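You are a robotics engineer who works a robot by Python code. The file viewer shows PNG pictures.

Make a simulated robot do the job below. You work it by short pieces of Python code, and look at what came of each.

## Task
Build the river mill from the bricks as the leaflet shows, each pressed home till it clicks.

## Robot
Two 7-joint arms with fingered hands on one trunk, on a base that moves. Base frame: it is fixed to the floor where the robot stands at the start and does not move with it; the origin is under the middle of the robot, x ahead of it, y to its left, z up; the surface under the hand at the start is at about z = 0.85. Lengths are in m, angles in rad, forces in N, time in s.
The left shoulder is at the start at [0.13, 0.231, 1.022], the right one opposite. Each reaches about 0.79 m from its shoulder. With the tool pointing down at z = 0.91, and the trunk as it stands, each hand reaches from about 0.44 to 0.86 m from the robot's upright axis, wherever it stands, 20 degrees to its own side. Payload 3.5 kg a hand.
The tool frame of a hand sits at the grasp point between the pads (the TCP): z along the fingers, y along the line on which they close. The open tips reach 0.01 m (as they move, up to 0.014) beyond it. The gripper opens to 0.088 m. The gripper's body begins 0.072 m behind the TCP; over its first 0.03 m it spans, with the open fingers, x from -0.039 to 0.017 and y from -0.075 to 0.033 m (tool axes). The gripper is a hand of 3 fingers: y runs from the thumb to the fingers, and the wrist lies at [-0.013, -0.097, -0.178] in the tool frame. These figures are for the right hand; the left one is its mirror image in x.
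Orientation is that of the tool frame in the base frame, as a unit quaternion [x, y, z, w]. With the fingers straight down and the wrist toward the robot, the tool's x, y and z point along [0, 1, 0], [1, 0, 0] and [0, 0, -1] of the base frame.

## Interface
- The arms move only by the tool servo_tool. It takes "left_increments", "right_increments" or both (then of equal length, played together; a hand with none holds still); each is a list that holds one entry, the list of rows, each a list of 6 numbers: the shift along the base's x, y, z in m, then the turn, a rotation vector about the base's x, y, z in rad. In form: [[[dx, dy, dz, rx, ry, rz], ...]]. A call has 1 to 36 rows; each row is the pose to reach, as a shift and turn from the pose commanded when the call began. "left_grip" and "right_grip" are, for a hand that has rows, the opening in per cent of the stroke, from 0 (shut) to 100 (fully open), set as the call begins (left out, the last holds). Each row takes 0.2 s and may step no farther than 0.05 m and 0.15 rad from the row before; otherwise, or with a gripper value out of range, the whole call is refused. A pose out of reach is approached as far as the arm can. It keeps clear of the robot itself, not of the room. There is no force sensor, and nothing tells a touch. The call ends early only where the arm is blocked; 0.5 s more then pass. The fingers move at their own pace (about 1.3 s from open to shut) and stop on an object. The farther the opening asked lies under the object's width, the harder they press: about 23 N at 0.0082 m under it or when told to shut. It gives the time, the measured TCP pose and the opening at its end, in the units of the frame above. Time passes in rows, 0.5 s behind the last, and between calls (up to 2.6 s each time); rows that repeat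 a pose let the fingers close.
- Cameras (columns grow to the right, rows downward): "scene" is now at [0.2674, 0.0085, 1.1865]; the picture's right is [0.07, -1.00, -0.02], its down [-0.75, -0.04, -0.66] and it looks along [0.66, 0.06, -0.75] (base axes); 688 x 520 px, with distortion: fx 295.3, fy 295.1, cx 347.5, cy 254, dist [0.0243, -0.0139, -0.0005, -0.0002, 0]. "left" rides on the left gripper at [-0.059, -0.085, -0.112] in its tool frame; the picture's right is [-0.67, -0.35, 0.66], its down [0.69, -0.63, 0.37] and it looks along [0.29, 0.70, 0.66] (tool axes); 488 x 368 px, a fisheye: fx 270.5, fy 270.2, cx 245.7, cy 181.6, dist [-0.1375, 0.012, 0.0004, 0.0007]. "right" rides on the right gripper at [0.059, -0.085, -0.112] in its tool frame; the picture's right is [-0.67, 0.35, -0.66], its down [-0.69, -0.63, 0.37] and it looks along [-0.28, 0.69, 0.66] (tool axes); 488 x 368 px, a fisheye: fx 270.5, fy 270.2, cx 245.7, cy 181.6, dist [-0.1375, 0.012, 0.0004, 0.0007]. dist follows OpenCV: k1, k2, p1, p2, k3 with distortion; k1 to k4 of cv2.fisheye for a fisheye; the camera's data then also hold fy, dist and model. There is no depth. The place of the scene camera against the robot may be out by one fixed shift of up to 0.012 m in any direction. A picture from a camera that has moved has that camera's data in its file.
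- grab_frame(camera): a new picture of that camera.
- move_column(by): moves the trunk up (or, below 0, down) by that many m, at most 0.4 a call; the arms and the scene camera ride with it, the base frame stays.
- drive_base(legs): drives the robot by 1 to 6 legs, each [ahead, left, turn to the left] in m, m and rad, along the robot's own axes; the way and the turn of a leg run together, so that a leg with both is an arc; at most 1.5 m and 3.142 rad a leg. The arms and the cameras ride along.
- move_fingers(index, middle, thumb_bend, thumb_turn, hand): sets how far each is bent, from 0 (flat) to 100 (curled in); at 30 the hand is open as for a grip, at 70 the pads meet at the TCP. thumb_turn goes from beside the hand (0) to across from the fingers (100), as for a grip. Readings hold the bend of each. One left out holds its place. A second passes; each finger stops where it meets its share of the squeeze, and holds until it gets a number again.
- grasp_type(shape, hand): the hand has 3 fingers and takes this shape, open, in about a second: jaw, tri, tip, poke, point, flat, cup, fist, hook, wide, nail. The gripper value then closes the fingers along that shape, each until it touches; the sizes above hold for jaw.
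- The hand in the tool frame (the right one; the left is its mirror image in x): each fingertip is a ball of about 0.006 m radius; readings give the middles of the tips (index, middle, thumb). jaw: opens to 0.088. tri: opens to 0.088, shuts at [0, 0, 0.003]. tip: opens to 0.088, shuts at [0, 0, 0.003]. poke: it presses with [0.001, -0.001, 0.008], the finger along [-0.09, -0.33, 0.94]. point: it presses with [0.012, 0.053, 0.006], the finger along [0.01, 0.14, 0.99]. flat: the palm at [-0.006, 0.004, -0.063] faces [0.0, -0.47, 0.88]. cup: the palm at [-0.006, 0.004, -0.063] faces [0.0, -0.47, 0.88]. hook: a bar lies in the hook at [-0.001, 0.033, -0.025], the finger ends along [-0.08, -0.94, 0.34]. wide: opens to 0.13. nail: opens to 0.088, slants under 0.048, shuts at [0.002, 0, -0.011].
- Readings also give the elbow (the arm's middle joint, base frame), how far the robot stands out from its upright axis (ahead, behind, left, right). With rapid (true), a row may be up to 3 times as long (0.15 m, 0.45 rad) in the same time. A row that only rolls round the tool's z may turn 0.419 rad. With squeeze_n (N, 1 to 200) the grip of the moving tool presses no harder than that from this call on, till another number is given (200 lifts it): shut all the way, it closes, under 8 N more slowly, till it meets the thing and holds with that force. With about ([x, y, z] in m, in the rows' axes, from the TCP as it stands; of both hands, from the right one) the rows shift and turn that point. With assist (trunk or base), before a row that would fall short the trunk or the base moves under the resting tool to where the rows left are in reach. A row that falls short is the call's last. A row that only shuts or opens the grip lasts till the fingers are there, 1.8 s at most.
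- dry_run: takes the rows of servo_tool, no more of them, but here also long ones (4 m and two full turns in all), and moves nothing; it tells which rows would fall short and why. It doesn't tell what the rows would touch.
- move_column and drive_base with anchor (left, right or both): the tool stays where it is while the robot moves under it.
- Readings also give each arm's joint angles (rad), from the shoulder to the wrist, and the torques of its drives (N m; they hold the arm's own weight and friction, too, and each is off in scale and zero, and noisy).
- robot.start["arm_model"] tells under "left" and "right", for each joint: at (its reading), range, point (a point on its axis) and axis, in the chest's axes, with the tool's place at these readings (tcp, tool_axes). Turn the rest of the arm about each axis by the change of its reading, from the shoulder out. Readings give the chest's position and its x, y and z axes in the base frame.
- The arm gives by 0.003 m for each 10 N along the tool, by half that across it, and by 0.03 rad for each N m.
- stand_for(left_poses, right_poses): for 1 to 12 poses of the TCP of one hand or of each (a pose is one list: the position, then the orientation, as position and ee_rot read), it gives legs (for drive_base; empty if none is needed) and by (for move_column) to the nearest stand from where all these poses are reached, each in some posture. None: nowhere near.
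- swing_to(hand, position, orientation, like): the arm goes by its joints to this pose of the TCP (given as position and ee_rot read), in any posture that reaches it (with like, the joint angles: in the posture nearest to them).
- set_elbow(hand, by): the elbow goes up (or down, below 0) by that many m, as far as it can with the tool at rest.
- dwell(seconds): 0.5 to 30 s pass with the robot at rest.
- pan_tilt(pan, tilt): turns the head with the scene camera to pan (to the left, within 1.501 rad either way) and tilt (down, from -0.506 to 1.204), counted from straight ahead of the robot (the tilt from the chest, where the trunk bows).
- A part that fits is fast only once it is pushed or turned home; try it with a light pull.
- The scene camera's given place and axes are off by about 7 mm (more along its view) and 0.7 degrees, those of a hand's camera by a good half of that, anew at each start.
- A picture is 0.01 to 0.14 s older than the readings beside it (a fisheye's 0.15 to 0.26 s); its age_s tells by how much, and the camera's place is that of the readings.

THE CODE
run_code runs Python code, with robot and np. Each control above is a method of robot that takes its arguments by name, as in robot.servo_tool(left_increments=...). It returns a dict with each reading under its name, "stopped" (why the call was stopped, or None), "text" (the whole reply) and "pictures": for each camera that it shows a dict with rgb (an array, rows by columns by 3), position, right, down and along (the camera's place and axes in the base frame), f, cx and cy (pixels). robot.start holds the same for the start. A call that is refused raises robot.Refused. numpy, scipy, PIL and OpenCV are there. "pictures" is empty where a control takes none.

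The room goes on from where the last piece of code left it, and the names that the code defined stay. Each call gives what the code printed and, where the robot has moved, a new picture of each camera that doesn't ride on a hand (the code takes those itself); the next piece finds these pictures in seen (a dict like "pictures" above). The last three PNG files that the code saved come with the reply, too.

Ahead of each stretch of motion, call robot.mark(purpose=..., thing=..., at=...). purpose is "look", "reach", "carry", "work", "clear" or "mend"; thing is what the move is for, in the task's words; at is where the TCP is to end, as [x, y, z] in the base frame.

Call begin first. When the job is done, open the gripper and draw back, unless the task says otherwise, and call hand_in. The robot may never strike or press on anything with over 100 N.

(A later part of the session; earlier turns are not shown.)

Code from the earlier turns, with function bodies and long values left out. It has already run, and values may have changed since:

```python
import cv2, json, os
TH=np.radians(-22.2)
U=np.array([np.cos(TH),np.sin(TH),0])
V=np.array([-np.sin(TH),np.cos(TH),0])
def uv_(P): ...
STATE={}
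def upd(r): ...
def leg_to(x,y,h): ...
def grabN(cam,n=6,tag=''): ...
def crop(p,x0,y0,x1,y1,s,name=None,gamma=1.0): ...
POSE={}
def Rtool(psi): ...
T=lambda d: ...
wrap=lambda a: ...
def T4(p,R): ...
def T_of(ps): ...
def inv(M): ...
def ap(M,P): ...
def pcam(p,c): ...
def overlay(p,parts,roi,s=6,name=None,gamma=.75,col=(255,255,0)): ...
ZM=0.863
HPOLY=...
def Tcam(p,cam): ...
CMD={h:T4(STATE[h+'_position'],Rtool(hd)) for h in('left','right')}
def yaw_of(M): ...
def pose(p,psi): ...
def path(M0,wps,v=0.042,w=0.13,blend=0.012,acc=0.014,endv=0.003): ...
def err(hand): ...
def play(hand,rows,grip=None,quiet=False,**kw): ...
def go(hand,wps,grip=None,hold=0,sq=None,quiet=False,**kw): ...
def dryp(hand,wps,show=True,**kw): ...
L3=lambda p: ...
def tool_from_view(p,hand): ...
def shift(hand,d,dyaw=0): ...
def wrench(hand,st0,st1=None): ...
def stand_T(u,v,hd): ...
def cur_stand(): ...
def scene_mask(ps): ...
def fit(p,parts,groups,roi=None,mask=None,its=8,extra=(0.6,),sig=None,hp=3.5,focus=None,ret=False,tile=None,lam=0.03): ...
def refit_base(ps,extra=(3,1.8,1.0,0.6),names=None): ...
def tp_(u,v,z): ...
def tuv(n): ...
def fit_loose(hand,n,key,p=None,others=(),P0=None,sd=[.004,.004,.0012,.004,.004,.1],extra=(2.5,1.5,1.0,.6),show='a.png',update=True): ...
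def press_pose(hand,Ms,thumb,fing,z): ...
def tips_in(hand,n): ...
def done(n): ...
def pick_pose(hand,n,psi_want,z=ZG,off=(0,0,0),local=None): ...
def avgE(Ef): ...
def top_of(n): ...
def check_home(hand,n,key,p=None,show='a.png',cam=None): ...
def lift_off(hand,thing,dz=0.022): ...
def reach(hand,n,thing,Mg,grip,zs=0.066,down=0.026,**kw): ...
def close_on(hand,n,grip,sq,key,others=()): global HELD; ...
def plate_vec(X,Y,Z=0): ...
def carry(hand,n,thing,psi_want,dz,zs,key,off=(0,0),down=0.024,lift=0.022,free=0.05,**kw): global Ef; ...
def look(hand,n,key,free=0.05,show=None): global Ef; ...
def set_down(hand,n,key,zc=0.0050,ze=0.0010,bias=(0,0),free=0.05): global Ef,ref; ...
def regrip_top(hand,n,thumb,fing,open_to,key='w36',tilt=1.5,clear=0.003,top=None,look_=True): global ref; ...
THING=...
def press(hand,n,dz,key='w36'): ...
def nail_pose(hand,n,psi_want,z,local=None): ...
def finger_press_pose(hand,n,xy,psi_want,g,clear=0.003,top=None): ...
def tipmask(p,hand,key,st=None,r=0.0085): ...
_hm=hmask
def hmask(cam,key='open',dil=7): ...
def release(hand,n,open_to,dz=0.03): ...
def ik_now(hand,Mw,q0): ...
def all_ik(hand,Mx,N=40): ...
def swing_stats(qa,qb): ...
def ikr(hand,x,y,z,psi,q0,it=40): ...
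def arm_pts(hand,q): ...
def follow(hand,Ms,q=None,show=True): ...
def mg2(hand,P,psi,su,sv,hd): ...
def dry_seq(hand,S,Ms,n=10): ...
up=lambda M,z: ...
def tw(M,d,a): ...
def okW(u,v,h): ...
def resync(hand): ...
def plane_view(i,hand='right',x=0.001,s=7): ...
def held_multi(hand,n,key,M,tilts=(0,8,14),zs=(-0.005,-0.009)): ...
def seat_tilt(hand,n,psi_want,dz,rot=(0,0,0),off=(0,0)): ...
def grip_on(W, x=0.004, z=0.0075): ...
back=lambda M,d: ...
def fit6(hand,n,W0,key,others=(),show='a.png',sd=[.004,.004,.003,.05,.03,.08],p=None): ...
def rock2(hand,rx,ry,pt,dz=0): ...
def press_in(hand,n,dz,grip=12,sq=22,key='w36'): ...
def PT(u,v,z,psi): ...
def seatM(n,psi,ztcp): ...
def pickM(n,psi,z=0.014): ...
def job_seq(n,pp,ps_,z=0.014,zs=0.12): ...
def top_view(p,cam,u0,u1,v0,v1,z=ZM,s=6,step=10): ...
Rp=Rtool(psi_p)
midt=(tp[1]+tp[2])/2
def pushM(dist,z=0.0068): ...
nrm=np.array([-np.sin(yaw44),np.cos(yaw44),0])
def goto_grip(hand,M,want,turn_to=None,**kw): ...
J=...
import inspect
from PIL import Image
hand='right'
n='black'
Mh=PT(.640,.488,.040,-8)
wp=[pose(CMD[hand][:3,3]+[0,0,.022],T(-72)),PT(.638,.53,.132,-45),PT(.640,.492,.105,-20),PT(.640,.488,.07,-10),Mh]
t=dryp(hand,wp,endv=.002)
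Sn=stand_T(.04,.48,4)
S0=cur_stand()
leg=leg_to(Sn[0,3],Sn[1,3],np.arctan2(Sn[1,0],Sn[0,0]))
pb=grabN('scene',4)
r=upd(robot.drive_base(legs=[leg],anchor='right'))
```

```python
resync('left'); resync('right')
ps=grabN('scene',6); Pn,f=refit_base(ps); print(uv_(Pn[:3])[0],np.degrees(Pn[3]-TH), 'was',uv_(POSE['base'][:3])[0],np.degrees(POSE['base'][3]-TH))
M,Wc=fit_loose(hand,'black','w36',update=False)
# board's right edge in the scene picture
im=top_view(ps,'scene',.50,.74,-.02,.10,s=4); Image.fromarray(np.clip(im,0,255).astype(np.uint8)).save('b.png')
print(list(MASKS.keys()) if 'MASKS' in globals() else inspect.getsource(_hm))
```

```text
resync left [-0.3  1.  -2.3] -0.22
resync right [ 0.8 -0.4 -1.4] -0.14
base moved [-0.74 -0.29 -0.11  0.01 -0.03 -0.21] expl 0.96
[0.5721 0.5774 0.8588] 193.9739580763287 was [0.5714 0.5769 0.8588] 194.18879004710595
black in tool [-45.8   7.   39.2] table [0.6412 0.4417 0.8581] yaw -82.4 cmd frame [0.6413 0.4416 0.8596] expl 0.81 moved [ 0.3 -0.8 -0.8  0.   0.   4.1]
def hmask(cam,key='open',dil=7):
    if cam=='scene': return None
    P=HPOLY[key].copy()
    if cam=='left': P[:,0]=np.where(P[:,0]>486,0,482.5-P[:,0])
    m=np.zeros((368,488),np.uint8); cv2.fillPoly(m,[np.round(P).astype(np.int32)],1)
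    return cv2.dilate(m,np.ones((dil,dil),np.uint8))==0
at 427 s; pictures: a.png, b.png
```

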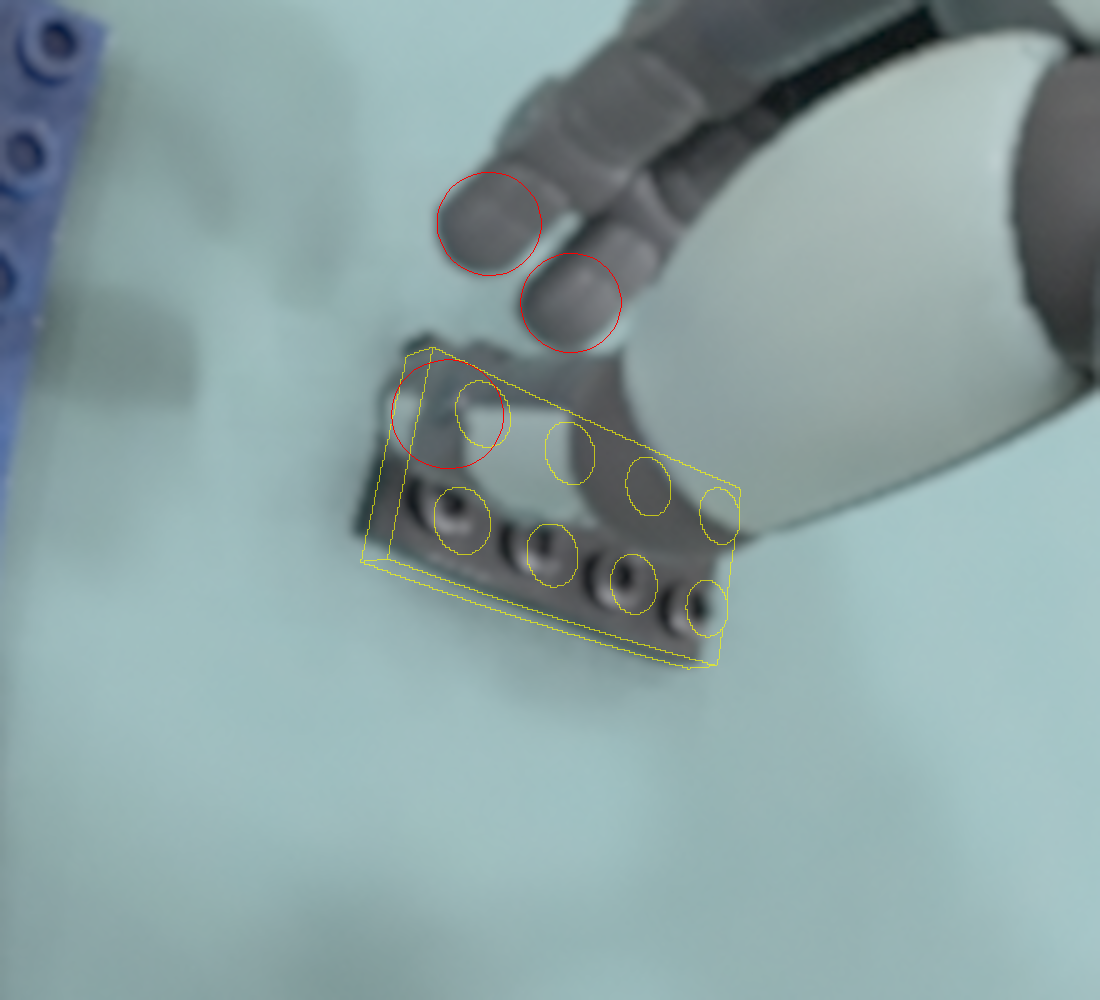

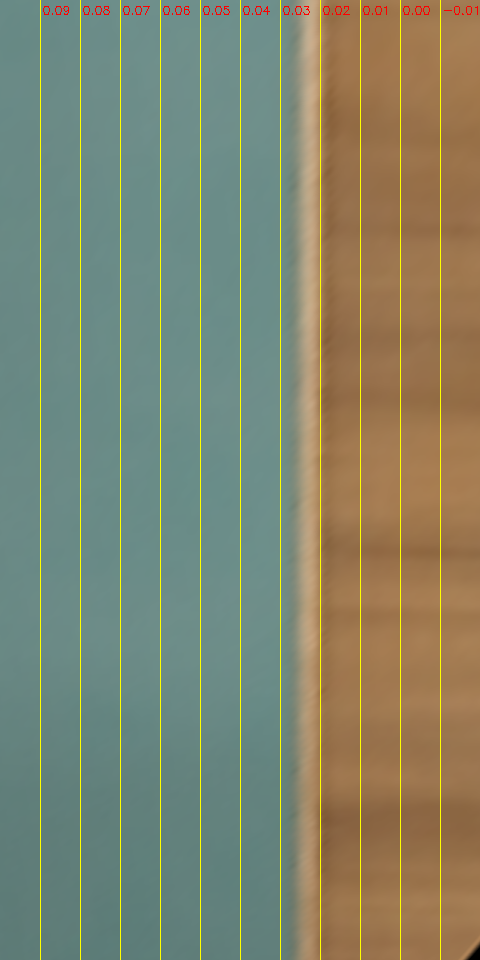

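```python
print(HPOLY.keys())
Tw=Tcam(ps,'scene'); Ti=inv(Tw)
for m in ['black','orange','lime','green22','round']:
    parts=[(m,Ti@T_of(POSE[m]))]
    f=fit(ps,parts,[dict(idx=[0],T=parts[0][1],sd=[.004,.004,.0002,.001,.001,.1])],mask=scene_mask(ps),extra=(2.5,1.5,1,.6)); W=Tw@f['parts'][0][1]
    print(m,uv_(W[:3,3])[0],np.degrees(np.arctan2(W[1,0],W[0,0])-TH).round(1),round(f['expl'],2))
p=grabN(hand,4); Image.fromarray(np.clip(p['rgb'],0,255).astype(np.uint8)).resize((976,736),Image.LANCZOS).save('r.png')
```

```text
dict_keys(['open', 'w72', 'n42', 'n25', 'shut', 'poke', 'poke2', 'w36'])
black [0.6452 0.4438 0.8588] -85.3 0.88
orange [0.4493 0.4958 0.8588] -42.1 0.92
lime [0.5048 0.4553 0.8588] -42.0 0.93
green22 [0.794  0.32   0.8588] -46.7 0.93
round [0.4551 0.0455 0.8588] -70.0 0.95
at 427 s; pictures: r.png
```

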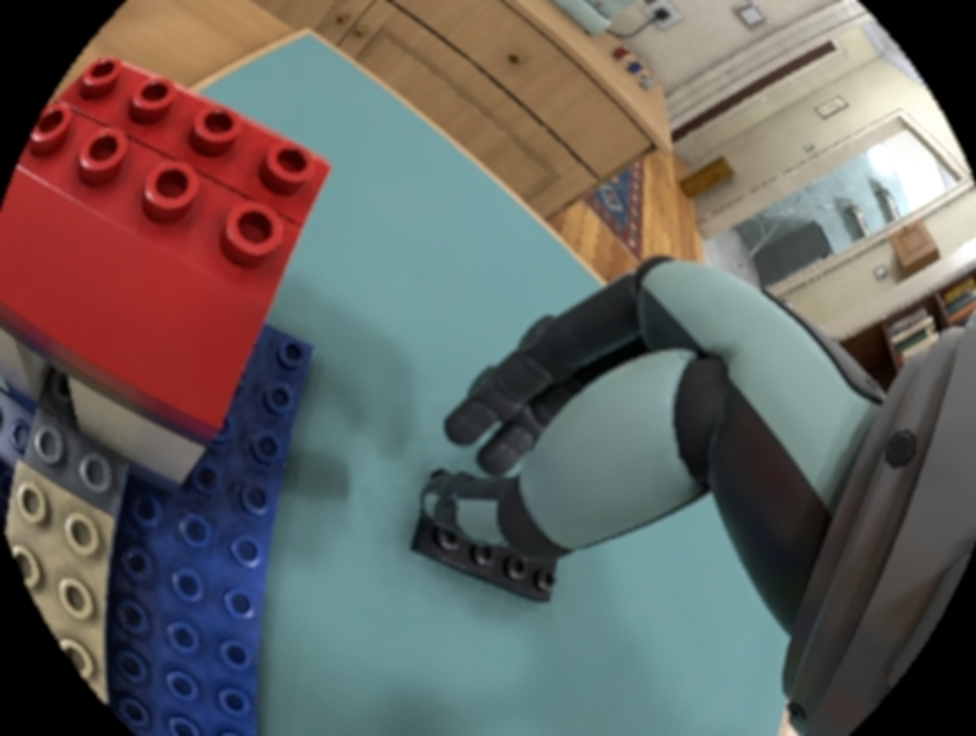

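```python
m='black'; parts=[(m,Ti@T_of(POSE[m]))]
f=fit(ps,parts,[dict(idx=[0],T=parts[0][1],sd=[.004,.004,.0002,.001,.001,.1])],extra=(2.5,1.5,1,.6)); W=Tw@f['parts'][0][1]
print(m,uv_(W[:3,3])[0],np.degrees(np.arctan2(W[1,0],W[0,0])-TH).round(1),round(f['expl'],2))
POSE[m]=np.array([W[0,3],W[1,3],ZM,np.arctan2(W[1,0],W[0,0])])
mk=tipmask(p,hand,'shut')
M,Wc=fit_loose(hand,'black',mk,p=p,update=False,extra=(1.5,1,.6))
```

```text
black [0.6422 0.4427 0.8587] -85.8 0.97
black in tool [-44.6   8.   40.7] table [0.6423 0.4427 0.8566] yaw -86.3 cmd frame [0.6425 0.4426 0.8581] expl 0.93 moved [-0.   0.1 -2.3  0.1  0.2 -0.5]
at 427 s; pictures: a.png
```

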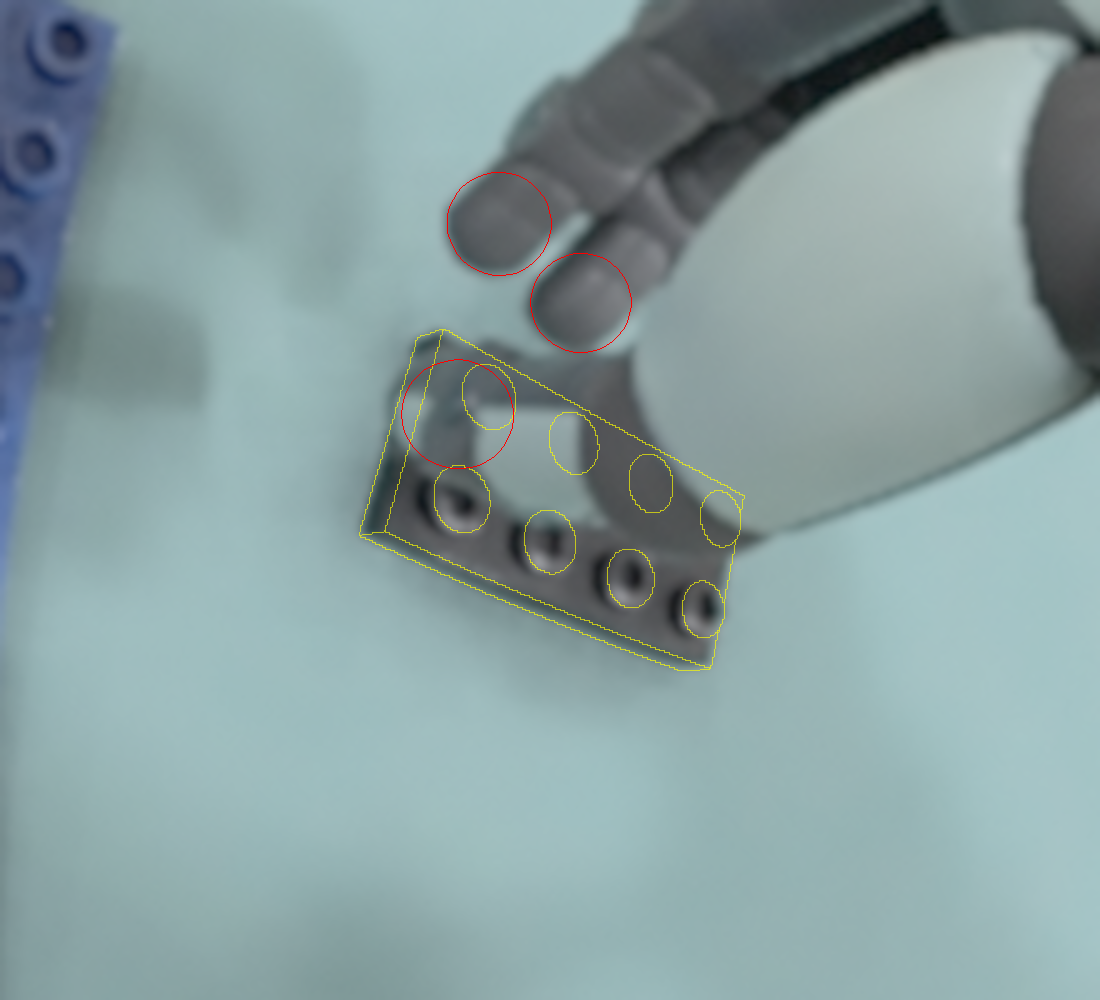

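```python
midt=np.array([.0027,-.0004,.0028])
def pushB(c,hd,z=0.0065,gap=0):
    d=np.array([np.cos(np.radians(hd)),np.sin(np.radians(hd))]); q=np.array(c)-(0.032+0.0065+gap)*d
    R=Rtool(T(hd+90-14.6)); P=tp_(q[0],q[1],0); P[2]=ZM+z; return T4(P-R@midt,R)
c=np.array([.6424,.4426]); hd=-86.2; tr=[(c.copy(),hd)]
while c[1]>0.075:
    s=len(tr)*0.01; hd=-86.2-11*np.clip((s-0.02)/0.16,0,1); c=c+0.01*np.array([np.cos(np.radians(hd)),np.sin(np.radians(hd))]); tr.append((c.copy(),hd))
print(tr[-1])
w1=[pushB(*tr[0],z=.016,gap=.007),pushB(*tr[0],gap=.005)]; w2=[pushB(*t) for t in tr[::3]+[tr[-1]]]
cE=tr[-1][0]+(tr[-1][0][1]-.0275)/np.sin(np.radians(97.2))*np.array([np.cos(np.radians(-97.2)),np.sin(np.radians(-97.2))]); print(cE)
dryp(hand,w1+w2+[pushB(cE,-97.2),PT(cE[0],cE[1]+.03,.025,-18),PT(cE[0]-.002,cE[1]-.018,.025,-7),PT(cE[0]-.002,cE[1]-.018,.004,-7),PT(cE[0]-.002,cE[1]-.018,.04,-7)])
```

```text
(array([0.6142, 0.0745]), np.float64(-97.2))
[0.6083 0.0275]
17 rows: every row is in reach
at 427 s; pictures: scene
```

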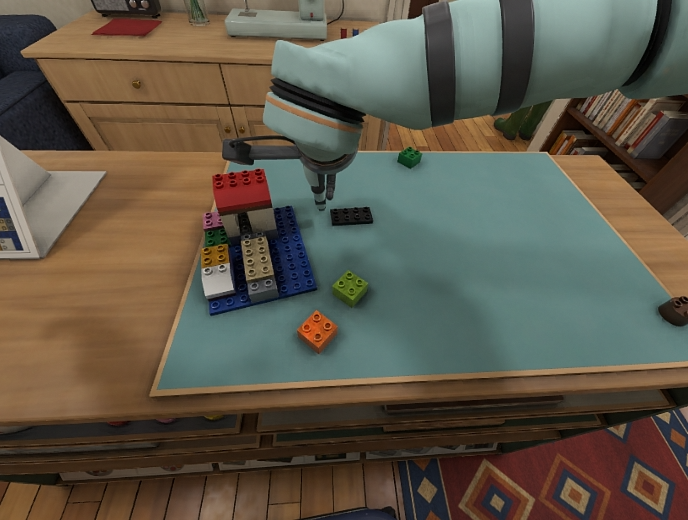

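```python
r=upd(robot.move_fingers(middle=30,hand=hand)); print(STATE['right_fingertips'],STATE['right_bend'],r['stopped'])
t_=np.array(STATE['right_fingertips'])
assert t_[1,1]>0.04 and abs(t_[0,1]-.0115)<.002 and abs(t_[2,1]+.0123)<.002
ref=dict(STATE)
go(hand,w1,endv=.002,blend=.003,v=.014); print('F',wrench(hand,ref).round(1))
robot.mark(purpose='work',thing=THING[n]+' (slide to the edge of the board, to grip it)',at=L3(pushB(cE,-97.2)[:3,3]))
go(hand,w2,v=.026,acc=.006,endv=.002,blend=.01); print(STATE['right_fingertips'])
POSE[n]=np.r_[tp_(*tr[-1][0],0)[:2],ZM,T(tr[-1][1])]
p=grabN(hand,4); M,Wc=fit_loose(hand,n,tipmask(p,hand,'shut'),p=p,update=False)
ps=grabN('scene',5)
```

```text
[[0.0058, 0.0115, 0.003], [-0.0104, 0.0489, 0.0035], [-0.0004, -0.0123, 0.0026]] [65.0, 31.0, 66.0, 100.0] None
t430.2 right cmd [0.7746 0.2059 0.8681] psi -10.8 err [-0.51 -1.06 -0.43  0.09  0.31  0.33] gap 0.0089 elbow z 1.1459
F [-1.5 -0.3  1.8]
t434.3 right cmd [ 0.6141 -0.1318  0.8681] psi -21.8 err [-2.14 -1.71 -0.43  0.3  -0.12  0.01] gap 0.0087 elbow z 1.1091
[[0.0058, 0.0115, 0.003], [-0.0104, 0.0489, 0.0035], [-0.0004, -0.0123, 0.0026]]
black in tool [-34.3   7.5   9.6] table [0.6132 0.0724 0.8594] yaw -90.2 cmd frame [0.6126 0.0754 0.8585] expl 0.77 moved [ 2.2 -1.   0.6 -0.  -0.1  7. ]
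at 434 s; pictures: scene, a.png
```

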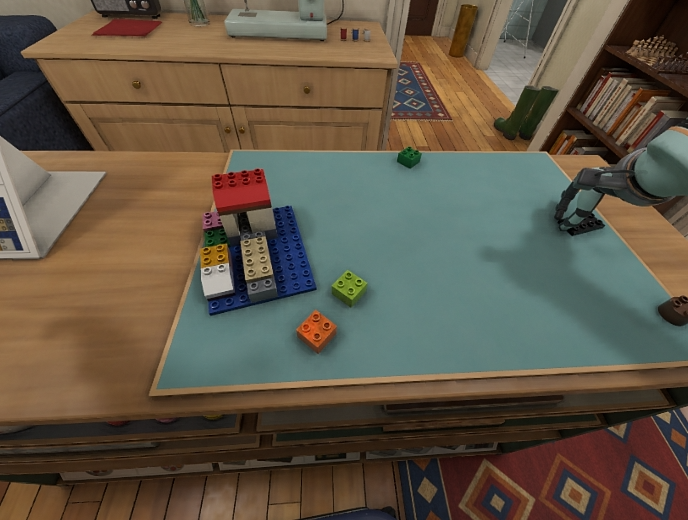

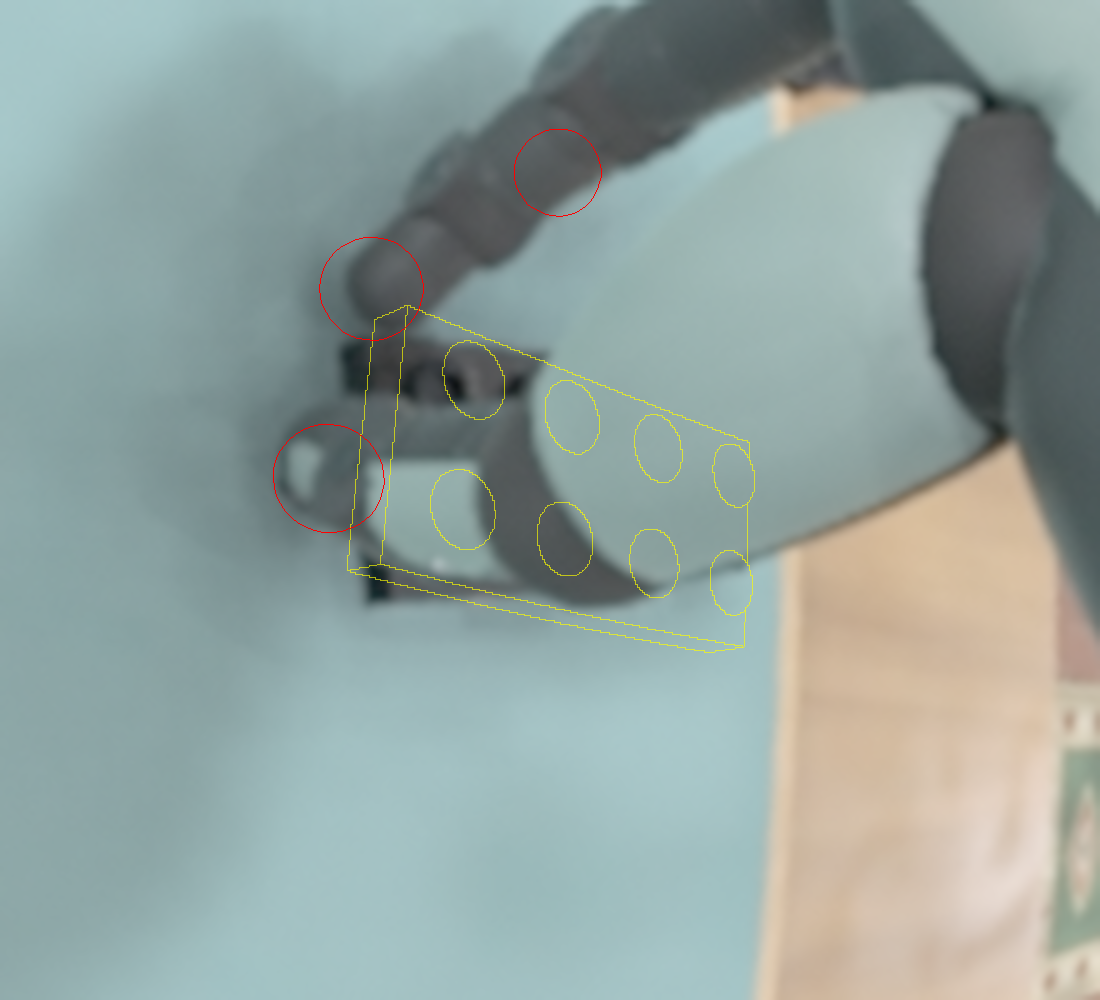

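```python
Tw=Tcam(ps,'scene'); Ti=inv(Tw); mk=tipmask(p,hand,'shut'); res=[]
for y0 in (-85,-75,-65):
  for du in (-.004,.004):
    d=np.array([np.cos(np.radians(y0)),np.sin(np.radians(y0))]); c=np.array([.610+du,.107])+0.032*d
    P0=np.r_[tp_(*c,0)[:2],ZM,T(y0)]; parts=[(n,Ti@T_of(P0))]
    f=fit(ps,parts,[dict(idx=[0],T=parts[0][1],sd=[.004,.004,.0002,.001,.001,.1])],extra=(1.8,1,.6)); W=Tw@f['parts'][0][1]
    Th=inv(Tcam(p,hand)); parts=[(n,Th@T_of(P0))]
    f2=fit(p,parts,[dict(idx=[0],T=parts[0][1],sd=[.004,.004,.0005,.001,.001,.1])],mask=mk,extra=(2.5,1.5,1,.6)); W2=Tcam(p,hand)@f2['parts'][0][1]
    print(y0,du,uv_(W[:3,3])[0],np.degrees(np.arctan2(W[1,0],W[0,0])-TH).round(1),round(f['expl'],2),'|',uv_(W2[:3,3])[0],np.degrees(np.arctan2(W2[1,0],W2[0,0])-TH).round(1),round(f2['expl'],2)); res.append((f,f2))
f=max(res,key=lambda r:r[0]['expl'])[0]; f2=max(res,key=lambda r:r[1]['expl'])[1]
roi=(530,170,640,260); Image.fromarray(np.hstack([overlay(ps,f['parts'],roi,7,None,gamma=.55),crop(ps,*roi,7,None,.55)])).save('b.png')
roi=(170,180,330,310); Image.fromarray(np.hstack([overlay(p,f2['parts'],roi,5,None,gamma=.55),crop(p,*roi,5,None,.55)])).save('a.png')
Tt=tool_from_view(p,hand); print(uv_(ap(Tt,np.array(STATE['right_fingertips']))))
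```

```text
-85 -0.004 [0.6168 0.0742 0.8588] -76.2 0.78 | [0.6151 0.0738 0.8589] -78.9 0.92
-85 0.004 [0.6172 0.0744 0.8588] -77.5 0.75 | [0.6147 0.0774 0.8586] -78.0 0.9
-75 -0.004 [0.6169 0.0741 0.8588] -76.3 0.79 | [0.6154 0.0752 0.859 ] -77.8 0.92
-75 0.004 [0.6189 0.0752 0.8588] -81.0 0.71 | [0.6157 0.0781 0.8589] -76.4 0.9
-65 -0.004 [0.6172 0.0745 0.8588] -76.8 0.77 | [0.6171 0.0762 0.8588] -74.5 0.9
-65 0.004 [0.6233 0.0794 0.8588] -61.0 0.54 | [0.6214 0.0769 0.8588] -66.9 0.92
[[0.6318 0.1081 0.8662]
 [0.6605 0.0792 0.8655]
 [0.6074 0.1112 0.8666]]
at 434 s; pictures: b.png, a.png
```

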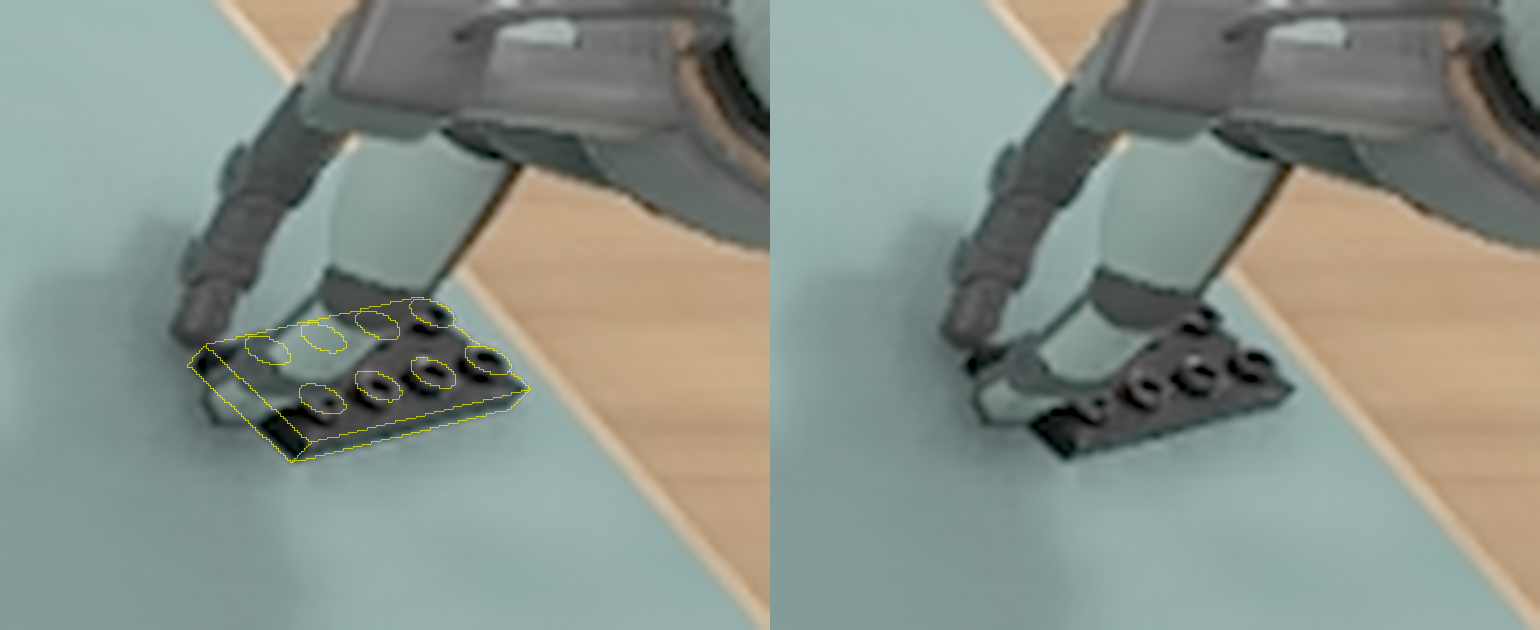

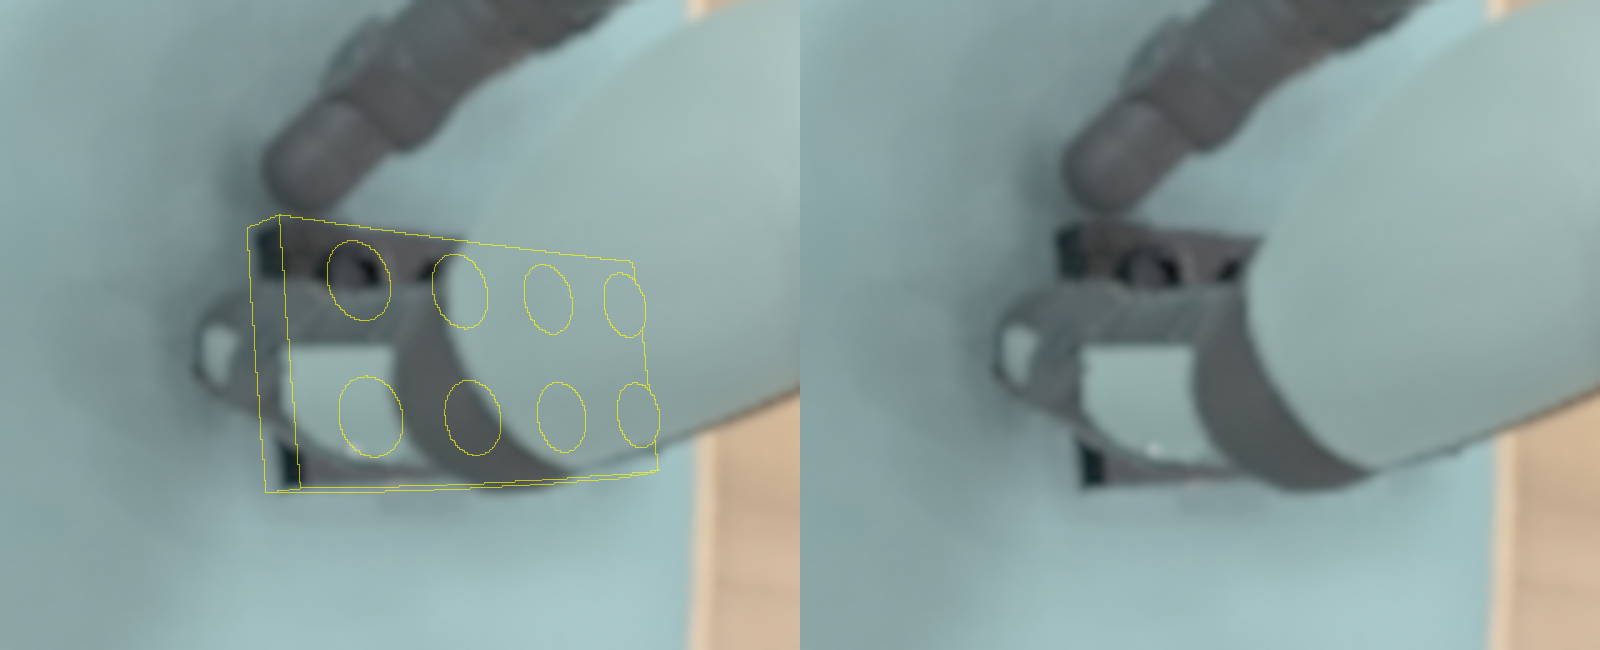

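```python
def e2(a): return np.array([np.cos(np.radians(a)),np.sin(np.radians(a))])
def simpush(c,hd,tips,rad=.006,cc=.019,mu=.6):
    c=np.array(c,float); out=[]
    for tp in tips:
        for it in range(3):
          for q in tp:
            d=e2(hd); nn=e2(hd+90); x,y=(q-c)@d,(q-c)@nn; pen=x+.032+rad
            if pen>0 and abs(y)<.016 and x<-.032:
                vp=STEP[0]; vy=vp@nn*min(1,pen/max(vp@d,1e-9)); X,Y=-.032,y
                A=np.eye(2)+np.outer([-Y,X],[-Y,X])/cc**2; F=np.linalg.solve(A,[pen,vy])
                if abs(F[1])>mu*F[0]: F=np.array([1,mu*np.sign(F[1])]); F*=pen/(A@F)[0]
                c=c+F[0]*d+F[1]*nn; hd+=np.degrees((X*F[1]-Y*F[0])/cc**2)
        out.append((c.copy(),hd,[round(float((q-c)@e2(hd+90))*1e3,1) for q in tp]))
    return out
c0=np.array([.616,.0745]); h0=-77.5; i0=c0-.039*e2(h0)+.0115*e2(h0+90); dth=np.array([.6074-.6318,.1112-.1081])
for dirs in [(-75,-85,-92),(-80,-85,-90),(-70,-80,-95)]:
  for cc in (.019,.035):
    q=i0.copy(); c=c0.copy(); hd=h0; log=[]
    for k in range(450):
        STEP=[1e-4*e2(dirs[min(k//150,2)])]; q=q+STEP[0]; c,hd,ys=simpush(c,hd,[[q,q+dth]],cc=cc)[0]
        if k%150==149: log.append((c.round(4).tolist(),round(hd,1),ys))
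    print(dirs,cc,log)
for u in (.60,.615,.63):
    print(u,[(ps_, 'every' in dryp(hand,[shift(hand,[0,0,.015]),PT(u,.01,.025,ps_),PT(u,.01,.004,ps_),PT(u,.01,.04,ps_)],show=False)) for ps_ in (-6,-3,0,3,6,9,12)])
```

```text
(-75, -85, -92) 0.019 [([0.6151, 0.0618], np.float64(-85.2), [10.7, -13.3]), ([0.6124, 0.0481], np.float64(-92.3), [10.0, -14.5]), ([0.6092, 0.0341], np.float64(-97.4), [9.4, -15.2])]
(-75, -85, -92) 0.035 [([0.6169, 0.0614], np.float64(-82.2), [11.1, -12.7]), ([0.616, 0.047], np.float64(-85.9), [10.7, -13.5]), ([0.6139, 0.0324], np.float64(-88.8), [10.4, -14.0])]
(-80, -85, -90) 0.019 [([0.6149, 0.0613], np.float64(-83.5), [10.8, -13.1]), ([0.6125, 0.0474], np.float64(-90.1), [10.1, -14.3]), ([0.6088, 0.0337], np.float64(-96.8), [9.4, -15.2])]
(-80, -85, -90) 0.035 [([0.6163, 0.061], np.float64(-81.2), [11.1, -12.6]), ([0.6156, 0.0465], np.float64(-84.7), [10.7, -13.3]), ([0.6138, 0.032], np.float64(-87.7), [10.4, -13.9])]
(-70, -80, -95) 0.019 [([0.6154, 0.0624], np.float64(-86.8), [10.7, -13.5]), ([0.6128, 0.0495], np.float64(-96.2), [9.7, -14.9]), ([0.6109, 0.0347], np.float64(-97.3), [9.5, -15.1])]
(-70, -80, -95) 0.035 [([0.6175, 0.0619], np.float64(-83.2), [11.0, -12.8]), ([0.6172, 0.0479], np.float64(-88.2), [10.5, -13.8]), ([0.6144, 0.0334], np.float64(-90.9), [10.2, -14.2])]
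0.6 [(-6, True), (-3, True), (0, False), (3, False), (6, False), (9, False), (12, False)]
0.615 [(-6, True), (-3, True), (0, False), (3, False), (6, False), (9, False), (12, False)]
0.63 [(-6, True), (-3, False), (0, False), (3, False), (6, False), (9, False), (12, False)]
at 434 s; pictures: scene
```

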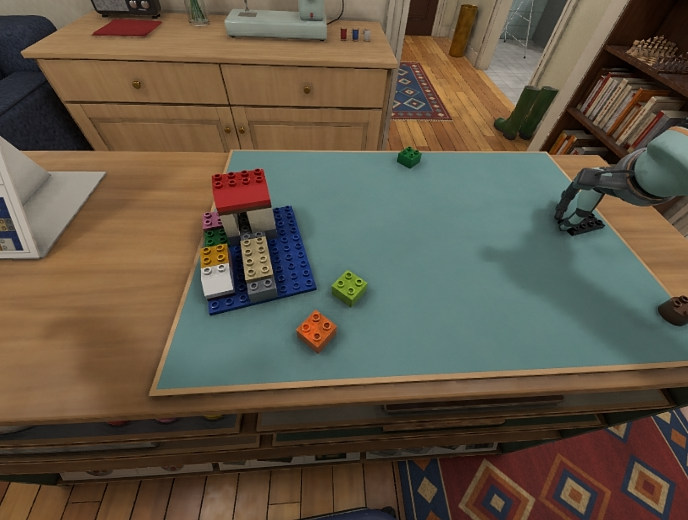

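```python
inow=np.array([.6318,.1081]); M0=CMD[hand].copy()
def at_idx(q,dz=0): d=q-inow; return T4(M0[:3,3]+d[0]*U+d[1]*V+[0,0,dz],M0[:3,:3])
d_,n_=e2(h0),e2(h0+90)
q1=c0-.0425*d_+.023*n_; q2=c0-.043*d_+.0105*n_; q3=c0-.038*d_+.0105*n_; q4=q3+.015*e2(-66); q5=q4+.016*e2(-76)
robot.mark(purpose='mend',thing=THING[n]+' (turn it square while sliding it to the edge)',at=L3(at_idx(q5)[:3,3]))
go(hand,[at_idx(q) for q in (q1,q2,q3,q4,q5)],v=.008,acc=.006,endv=.002,blend=.002)
def fit_black(P0,show=True):
    global p,ps
    p=grabN(hand,4); ps=grabN('scene',5); Tw=Tcam(ps,'scene'); Ti=inv(Tw); mk=tipmask(p,hand,'shut'); res=[]
    for dy in (-7,0,7):
        P=np.r_[tp_(P0[0],P0[1],0)[:2],ZM,T(P0[2]+dy)]; parts=[(n,Ti@T_of(P))]
        f=fit(ps,parts,[dict(idx=[0],T=parts[0][1],sd=[.004,.004,.0002,.001,.001,.1])],extra=(1.8,1,.6)); W=Tw@f['parts'][0][1]
        Th=inv(Tcam(p,hand)); parts=[(n,Th@W)]
        f2=fit(p,parts,[dict(idx=[0],T=parts[0][1],sd=[.003,.003,.0005,.001,.001,.05])],mask=mk,extra=(1.8,1,.6)); W2=Tcam(p,hand)@f2['parts'][0][1]
        print(uv_(W[:3,3])[0],np.degrees(np.arctan2(W[1,0],W[0,0])-TH).round(1),round(f['expl'],2),'|',uv_(W2[:3,3])[0],np.degrees(np.arctan2(W2[1,0],W2[0,0])-TH).round(1),round(f2['expl'],2)); res.append((f,f2))
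    f=max(res,key=lambda r:r[0]['expl'])[0]; f2=max(res,key=lambda r:r[1]['expl'])[1]
    c=pcam(ps,f['parts'][0][1][:3,3])[0].astype(int); roi=(c[0]-55,c[1]-50,c[0]+55,c[1]+40); Image.fromarray(np.hstack([overlay(ps,f['parts'],roi,7,None,gamma=.55),crop(ps,*roi,7,None,.55)])).save('b.png')
    roi=(170,180,330,310); Image.fromarray(np.hstack([overlay(p,f2['parts'],roi,5,None,gamma=.55),crop(p,*roi,5,None,.55)])).save('a.png')
    print('tips',uv_(ap(tool_from_view(p,hand),np.array(STATE['right_fingertips']))))
fit_black((.614,.048,-92))
```

```text
t436.4 right cmd [ 0.6018 -0.1521  0.8681] psi -21.8 err [-2.96 -1.83 -0.13  0.41 -0.08  0.01] gap 0.0088 elbow z 1.1051
[0.6119 0.0525 0.8588] -86.5 0.75 | [0.6093 0.0519 0.8591] -79.3 0.83
[0.6178 0.0467 0.8589] -87.8 0.81 | [0.6152 0.0448 0.8589] -87.3 0.67
[0.612  0.0528 0.8588] -85.8 0.76 | [0.6094 0.0519 0.8591] -79.3 0.83
tips [[0.6271 0.086  0.8666]
 [0.6558 0.0571 0.8659]
 [0.603  0.09   0.8659]]
at 436 s; pictures: scene, b.png, a.png
```

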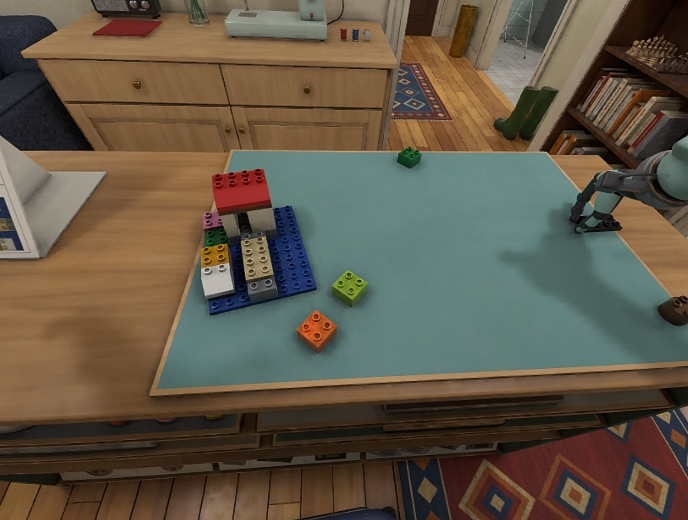

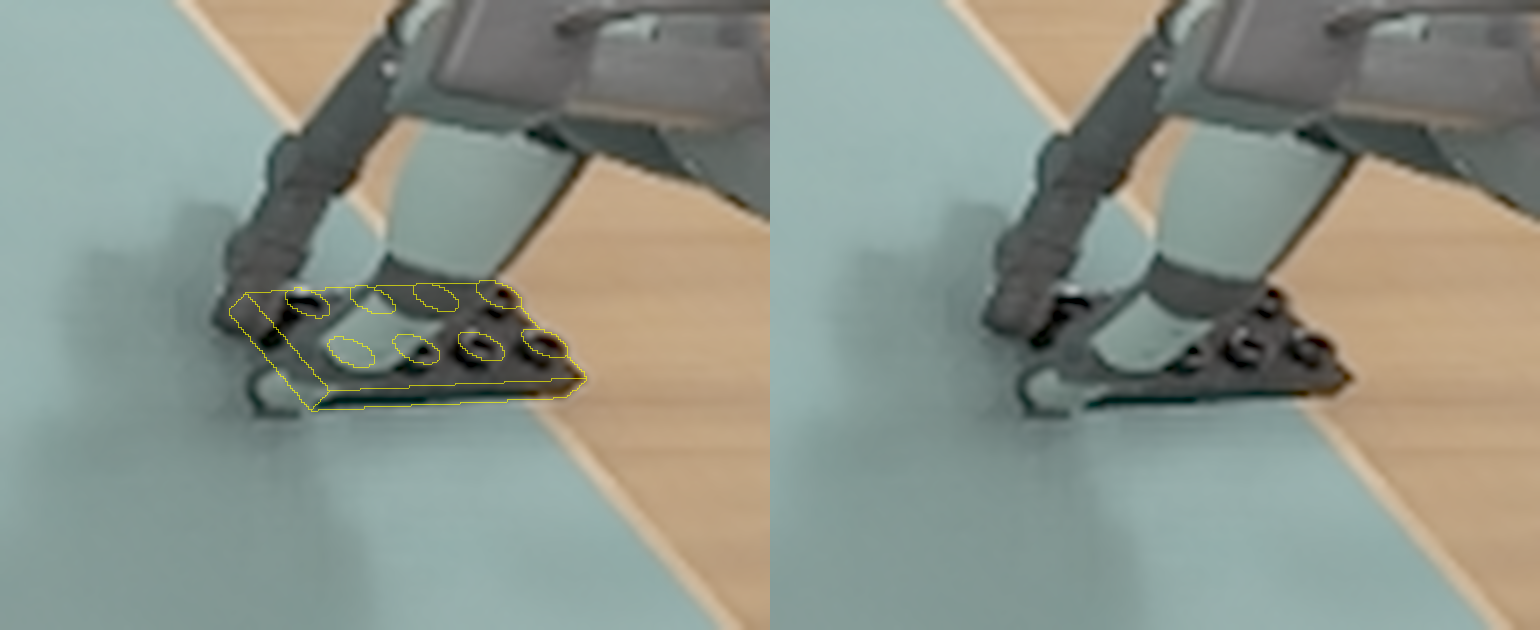

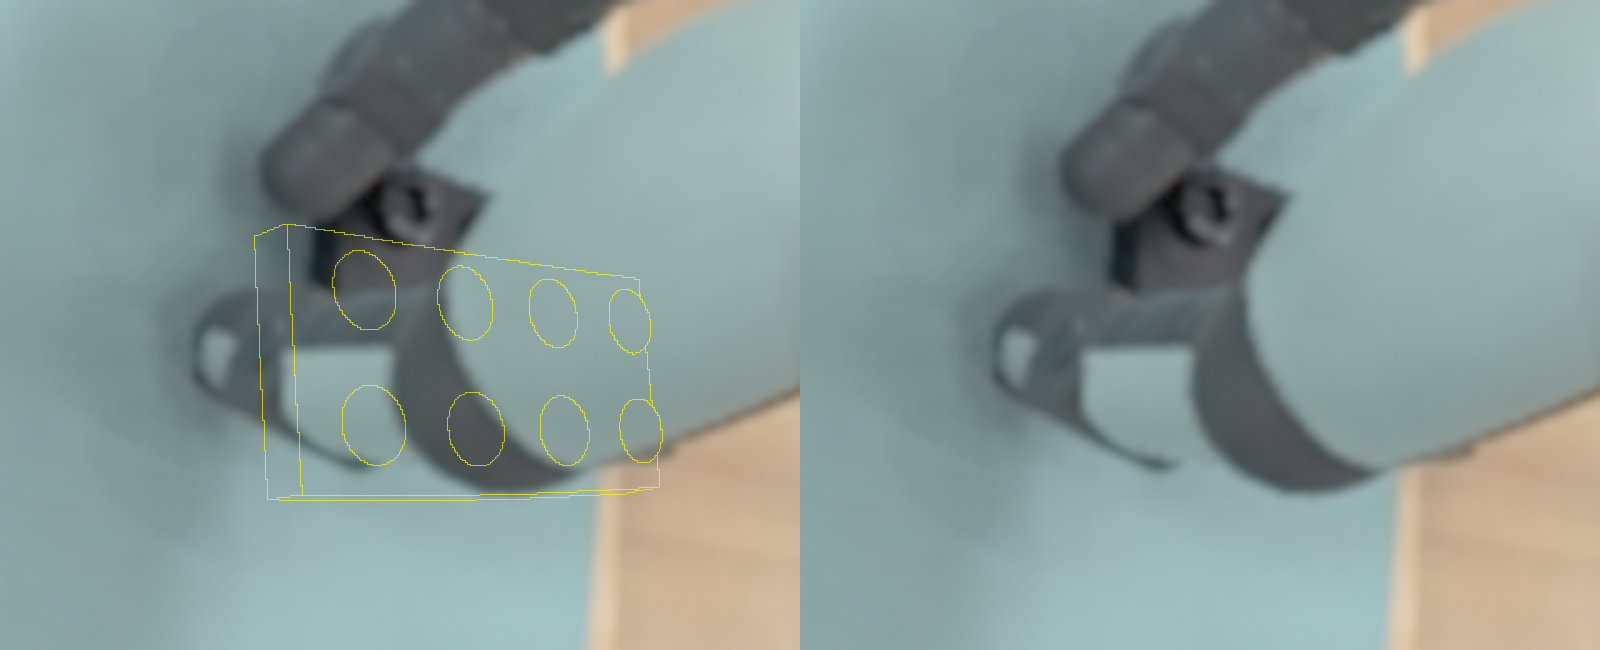

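```python
def hand_smask(ps,p,r=.0075):
    """scene mask: capsules along the thumb and the index"""
    Tt=inv(Tcam(ps,'scene'))@tool_from_view(p,hand); m=np.ones(ps['rgb'].shape[:2],np.uint8); tips=np.array(STATE[hand+'_fingertips'])
    for i,c in enumerate(tips):
        for t in np.linspace(0,1,14):
            q=ap(Tt,c+t*np.array([-.002,(-.032 if i==2 else .03),-.04])); uv=pcam(ps,q)[0]; cv2.circle(m,tuple(np.round(uv).astype(int)),int(round(400*(r+(.005*t if i==2 else 0))/np.linalg.norm(q))),0,-1)
    return m>0
def fit_black(P0,new=True):
    global p,ps
    if new: p=grabN(hand,4); ps=grabN('scene',6)
    Tw=Tcam(ps,'scene'); Ti=inv(Tw); mk=tipmask(p,hand,'shut'); ms=hand_smask(ps,p); res=[]
    for dy in (-4,0,4):
        P=np.r_[tp_(P0[0],P0[1],0)[:2],ZM,T(P0[2]+dy)]; parts=[(n,Ti@T_of(P))]
        f=fit(ps,parts,[dict(idx=[0],T=parts[0][1],sd=[.003,.003,.0002,.001,.001,.1])],mask=ms,extra=(1.2,.8,.6)); W=Tw@f['parts'][0][1]
        print(uv_(W[:3,3])[0],np.degrees(np.arctan2(W[1,0],W[0,0])-TH).round(1),round(f['expl'],2)); res.append((f,W))
    f,W=max(res,key=lambda r:r[0]['expl'])
    c=pcam(ps,f['parts'][0][1][:3,3])[0].astype(int); roi=(c[0]-45,c[1]-35,c[0]+45,c[1]+35); im=overlay(ps,f['parts'],roi,9,None,gamma=.55); mm=cv2.resize(ms[roi[1]:roi[3],roi[0]:roi[2]].astype(np.uint8),None,fx=9,fy=9,interpolation=0)==0; im[mm]=im[mm]//2+np.array([60,0,0],np.uint8)
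    Image.fromarray(np.hstack([im,crop(ps,*roi,9,None,.55)])).save('b.png')
    roi=(170,180,330,310); Image.fromarray(np.hstack([overlay(p,[(n,inv(Tcam(p,hand))@W)],roi,5,None,gamma=.55),crop(p,*roi,5,None,.55)])).save('a.png')
    print('tips',uv_(ap(tool_from_view(p,hand),np.array(STATE['right_fingertips'])))); return W
W=fit_black((.618,.047,-90),new=False)
```

```text
[0.6169 0.0468 0.8588] -85.7 0.9
[0.6168 0.0466 0.8588] -86.0 0.91
[0.6169 0.0468 0.8588] -85.6 0.9
tips [[0.6271 0.086  0.8666]
 [0.6558 0.0571 0.8659]
 [0.603  0.09   0.8659]]
at 436 s; pictures: b.png, a.png
```

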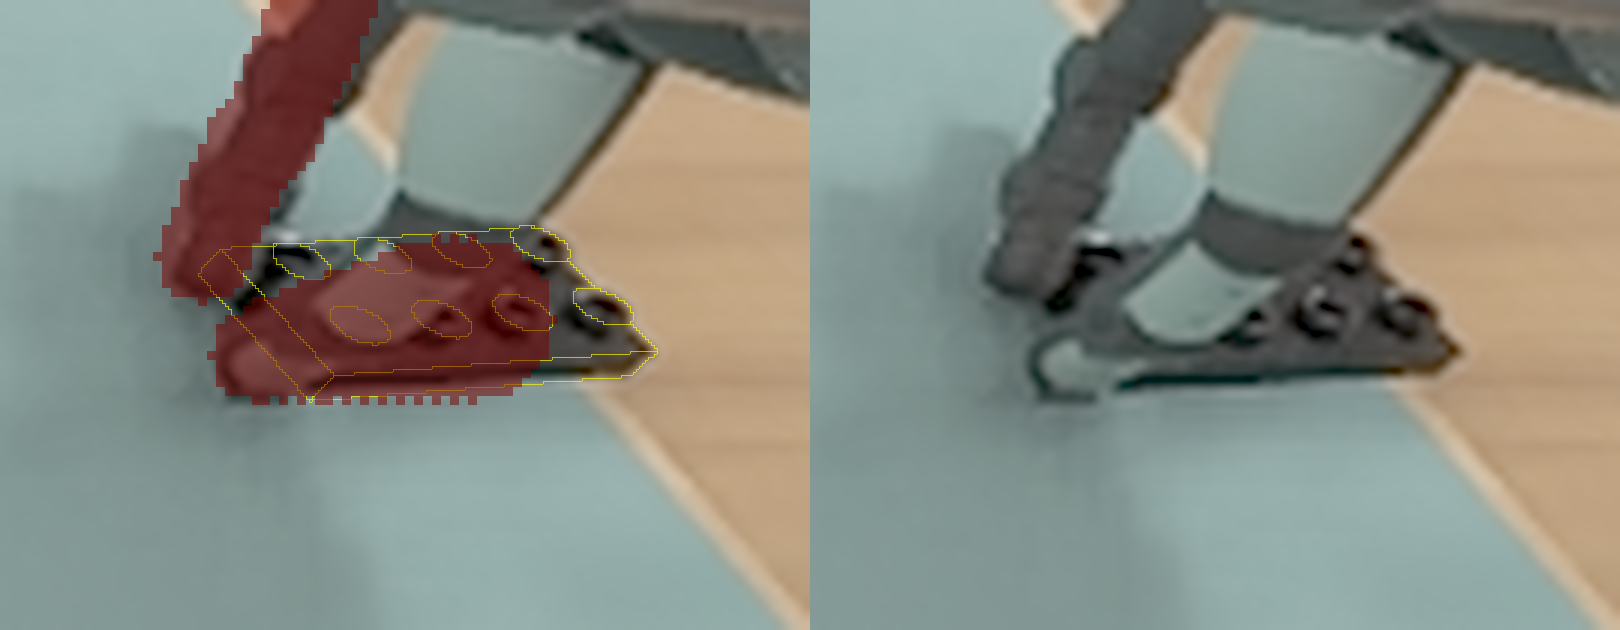

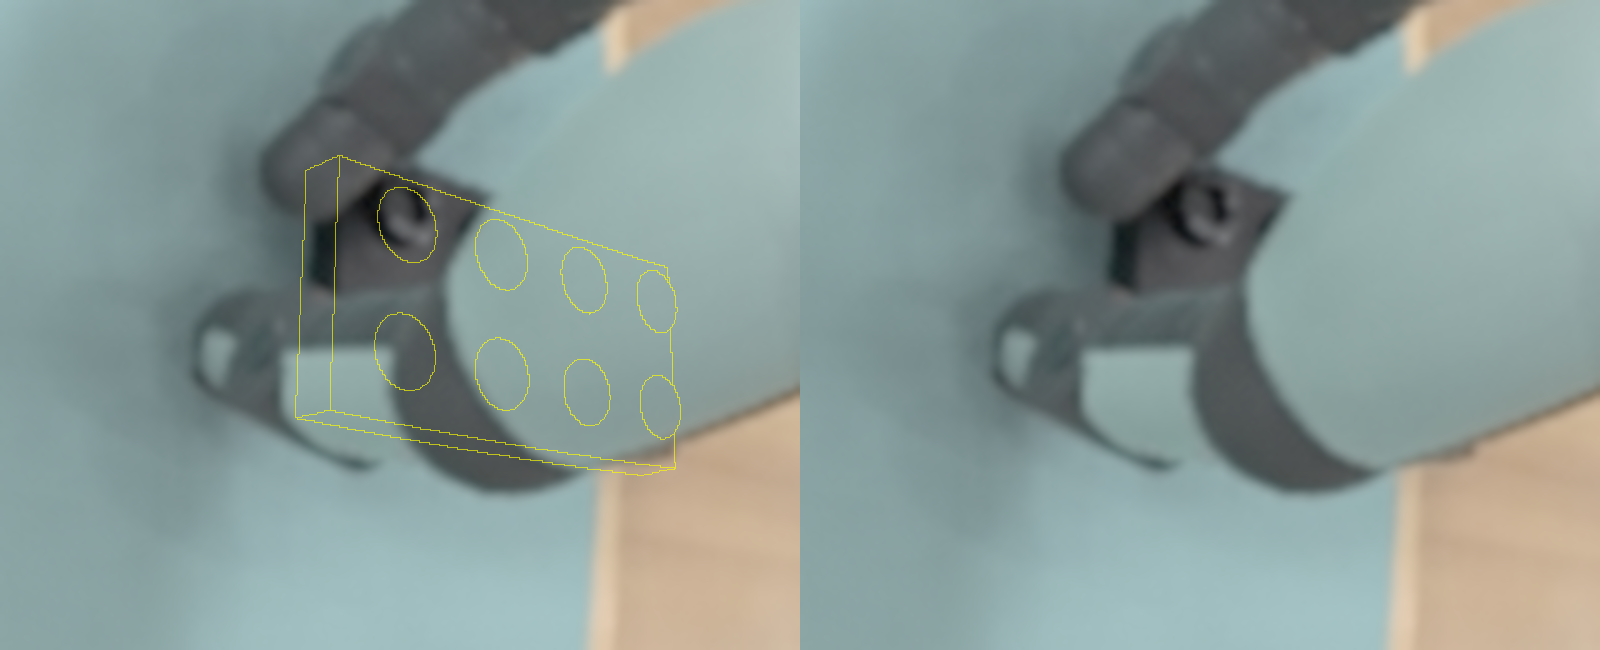

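```python
c0=np.array([.617,.0467]); h0=-86.5; inow=np.array([.6271,.086]); M0=CMD[hand].copy(); L=.0215; dr=-64
for cc in (.019,.028,.035):
    q=c0-.038*e2(h0)+.0078*e2(h0+90); c=c0.copy(); hd=h0; STEP=[1e-4*e2(dr)]
    for k in range(int(L/1e-4)): q=q+STEP[0]; c,hd,ys=simpush(c,hd,[[q,q+dth]],cc=cc)[0]
    print(cc,c.round(4),round(hd,1),ys)
qe=inow+L*e2(dr)
robot.mark(purpose='work',thing=THING[n]+' (slide to the edge of the board, to grip it)',at=L3(at_idx(qe)[:3,3]))
rows=path(CMD[hand],[at_idx(qe)],v=.007,acc=.005,endv=.002); e=rows[-1]
rows=np.vstack([rows,e,e+np.r_[.003*V+[0,0,.003],0,0,0],e+np.r_[.003*V+[0,0,.012],0,0,0]])
play(hand,rows)
W=fit_black((.619,.028,-95))
```

```text
0.019 [0.6159 0.0309] -105.8 [5.8, -18.6]
0.028 [0.6185 0.0298] -100.9 [6.3, -18.3]
0.035 [0.6201 0.0291] -97.9 [6.6, -18.0]
t439.2 right cmd [ 0.6043 -0.1707  0.8801] psi -21.8 err [-0.82 -1.66 -0.73  0.26 -0.02  0.01] gap 0.0088 elbow z 1.1034
[0.6206 0.0287 0.8588] -100.0 0.96
[0.6204 0.0288 0.8588] -99.7 0.96
[0.6204 0.0288 0.8588] -99.7 0.96
tips [[0.6367 0.0685 0.8768]
 [0.6654 0.0395 0.8762]
 [0.6125 0.0722 0.8768]]
at 439 s; pictures: scene, b.png, a.png
```

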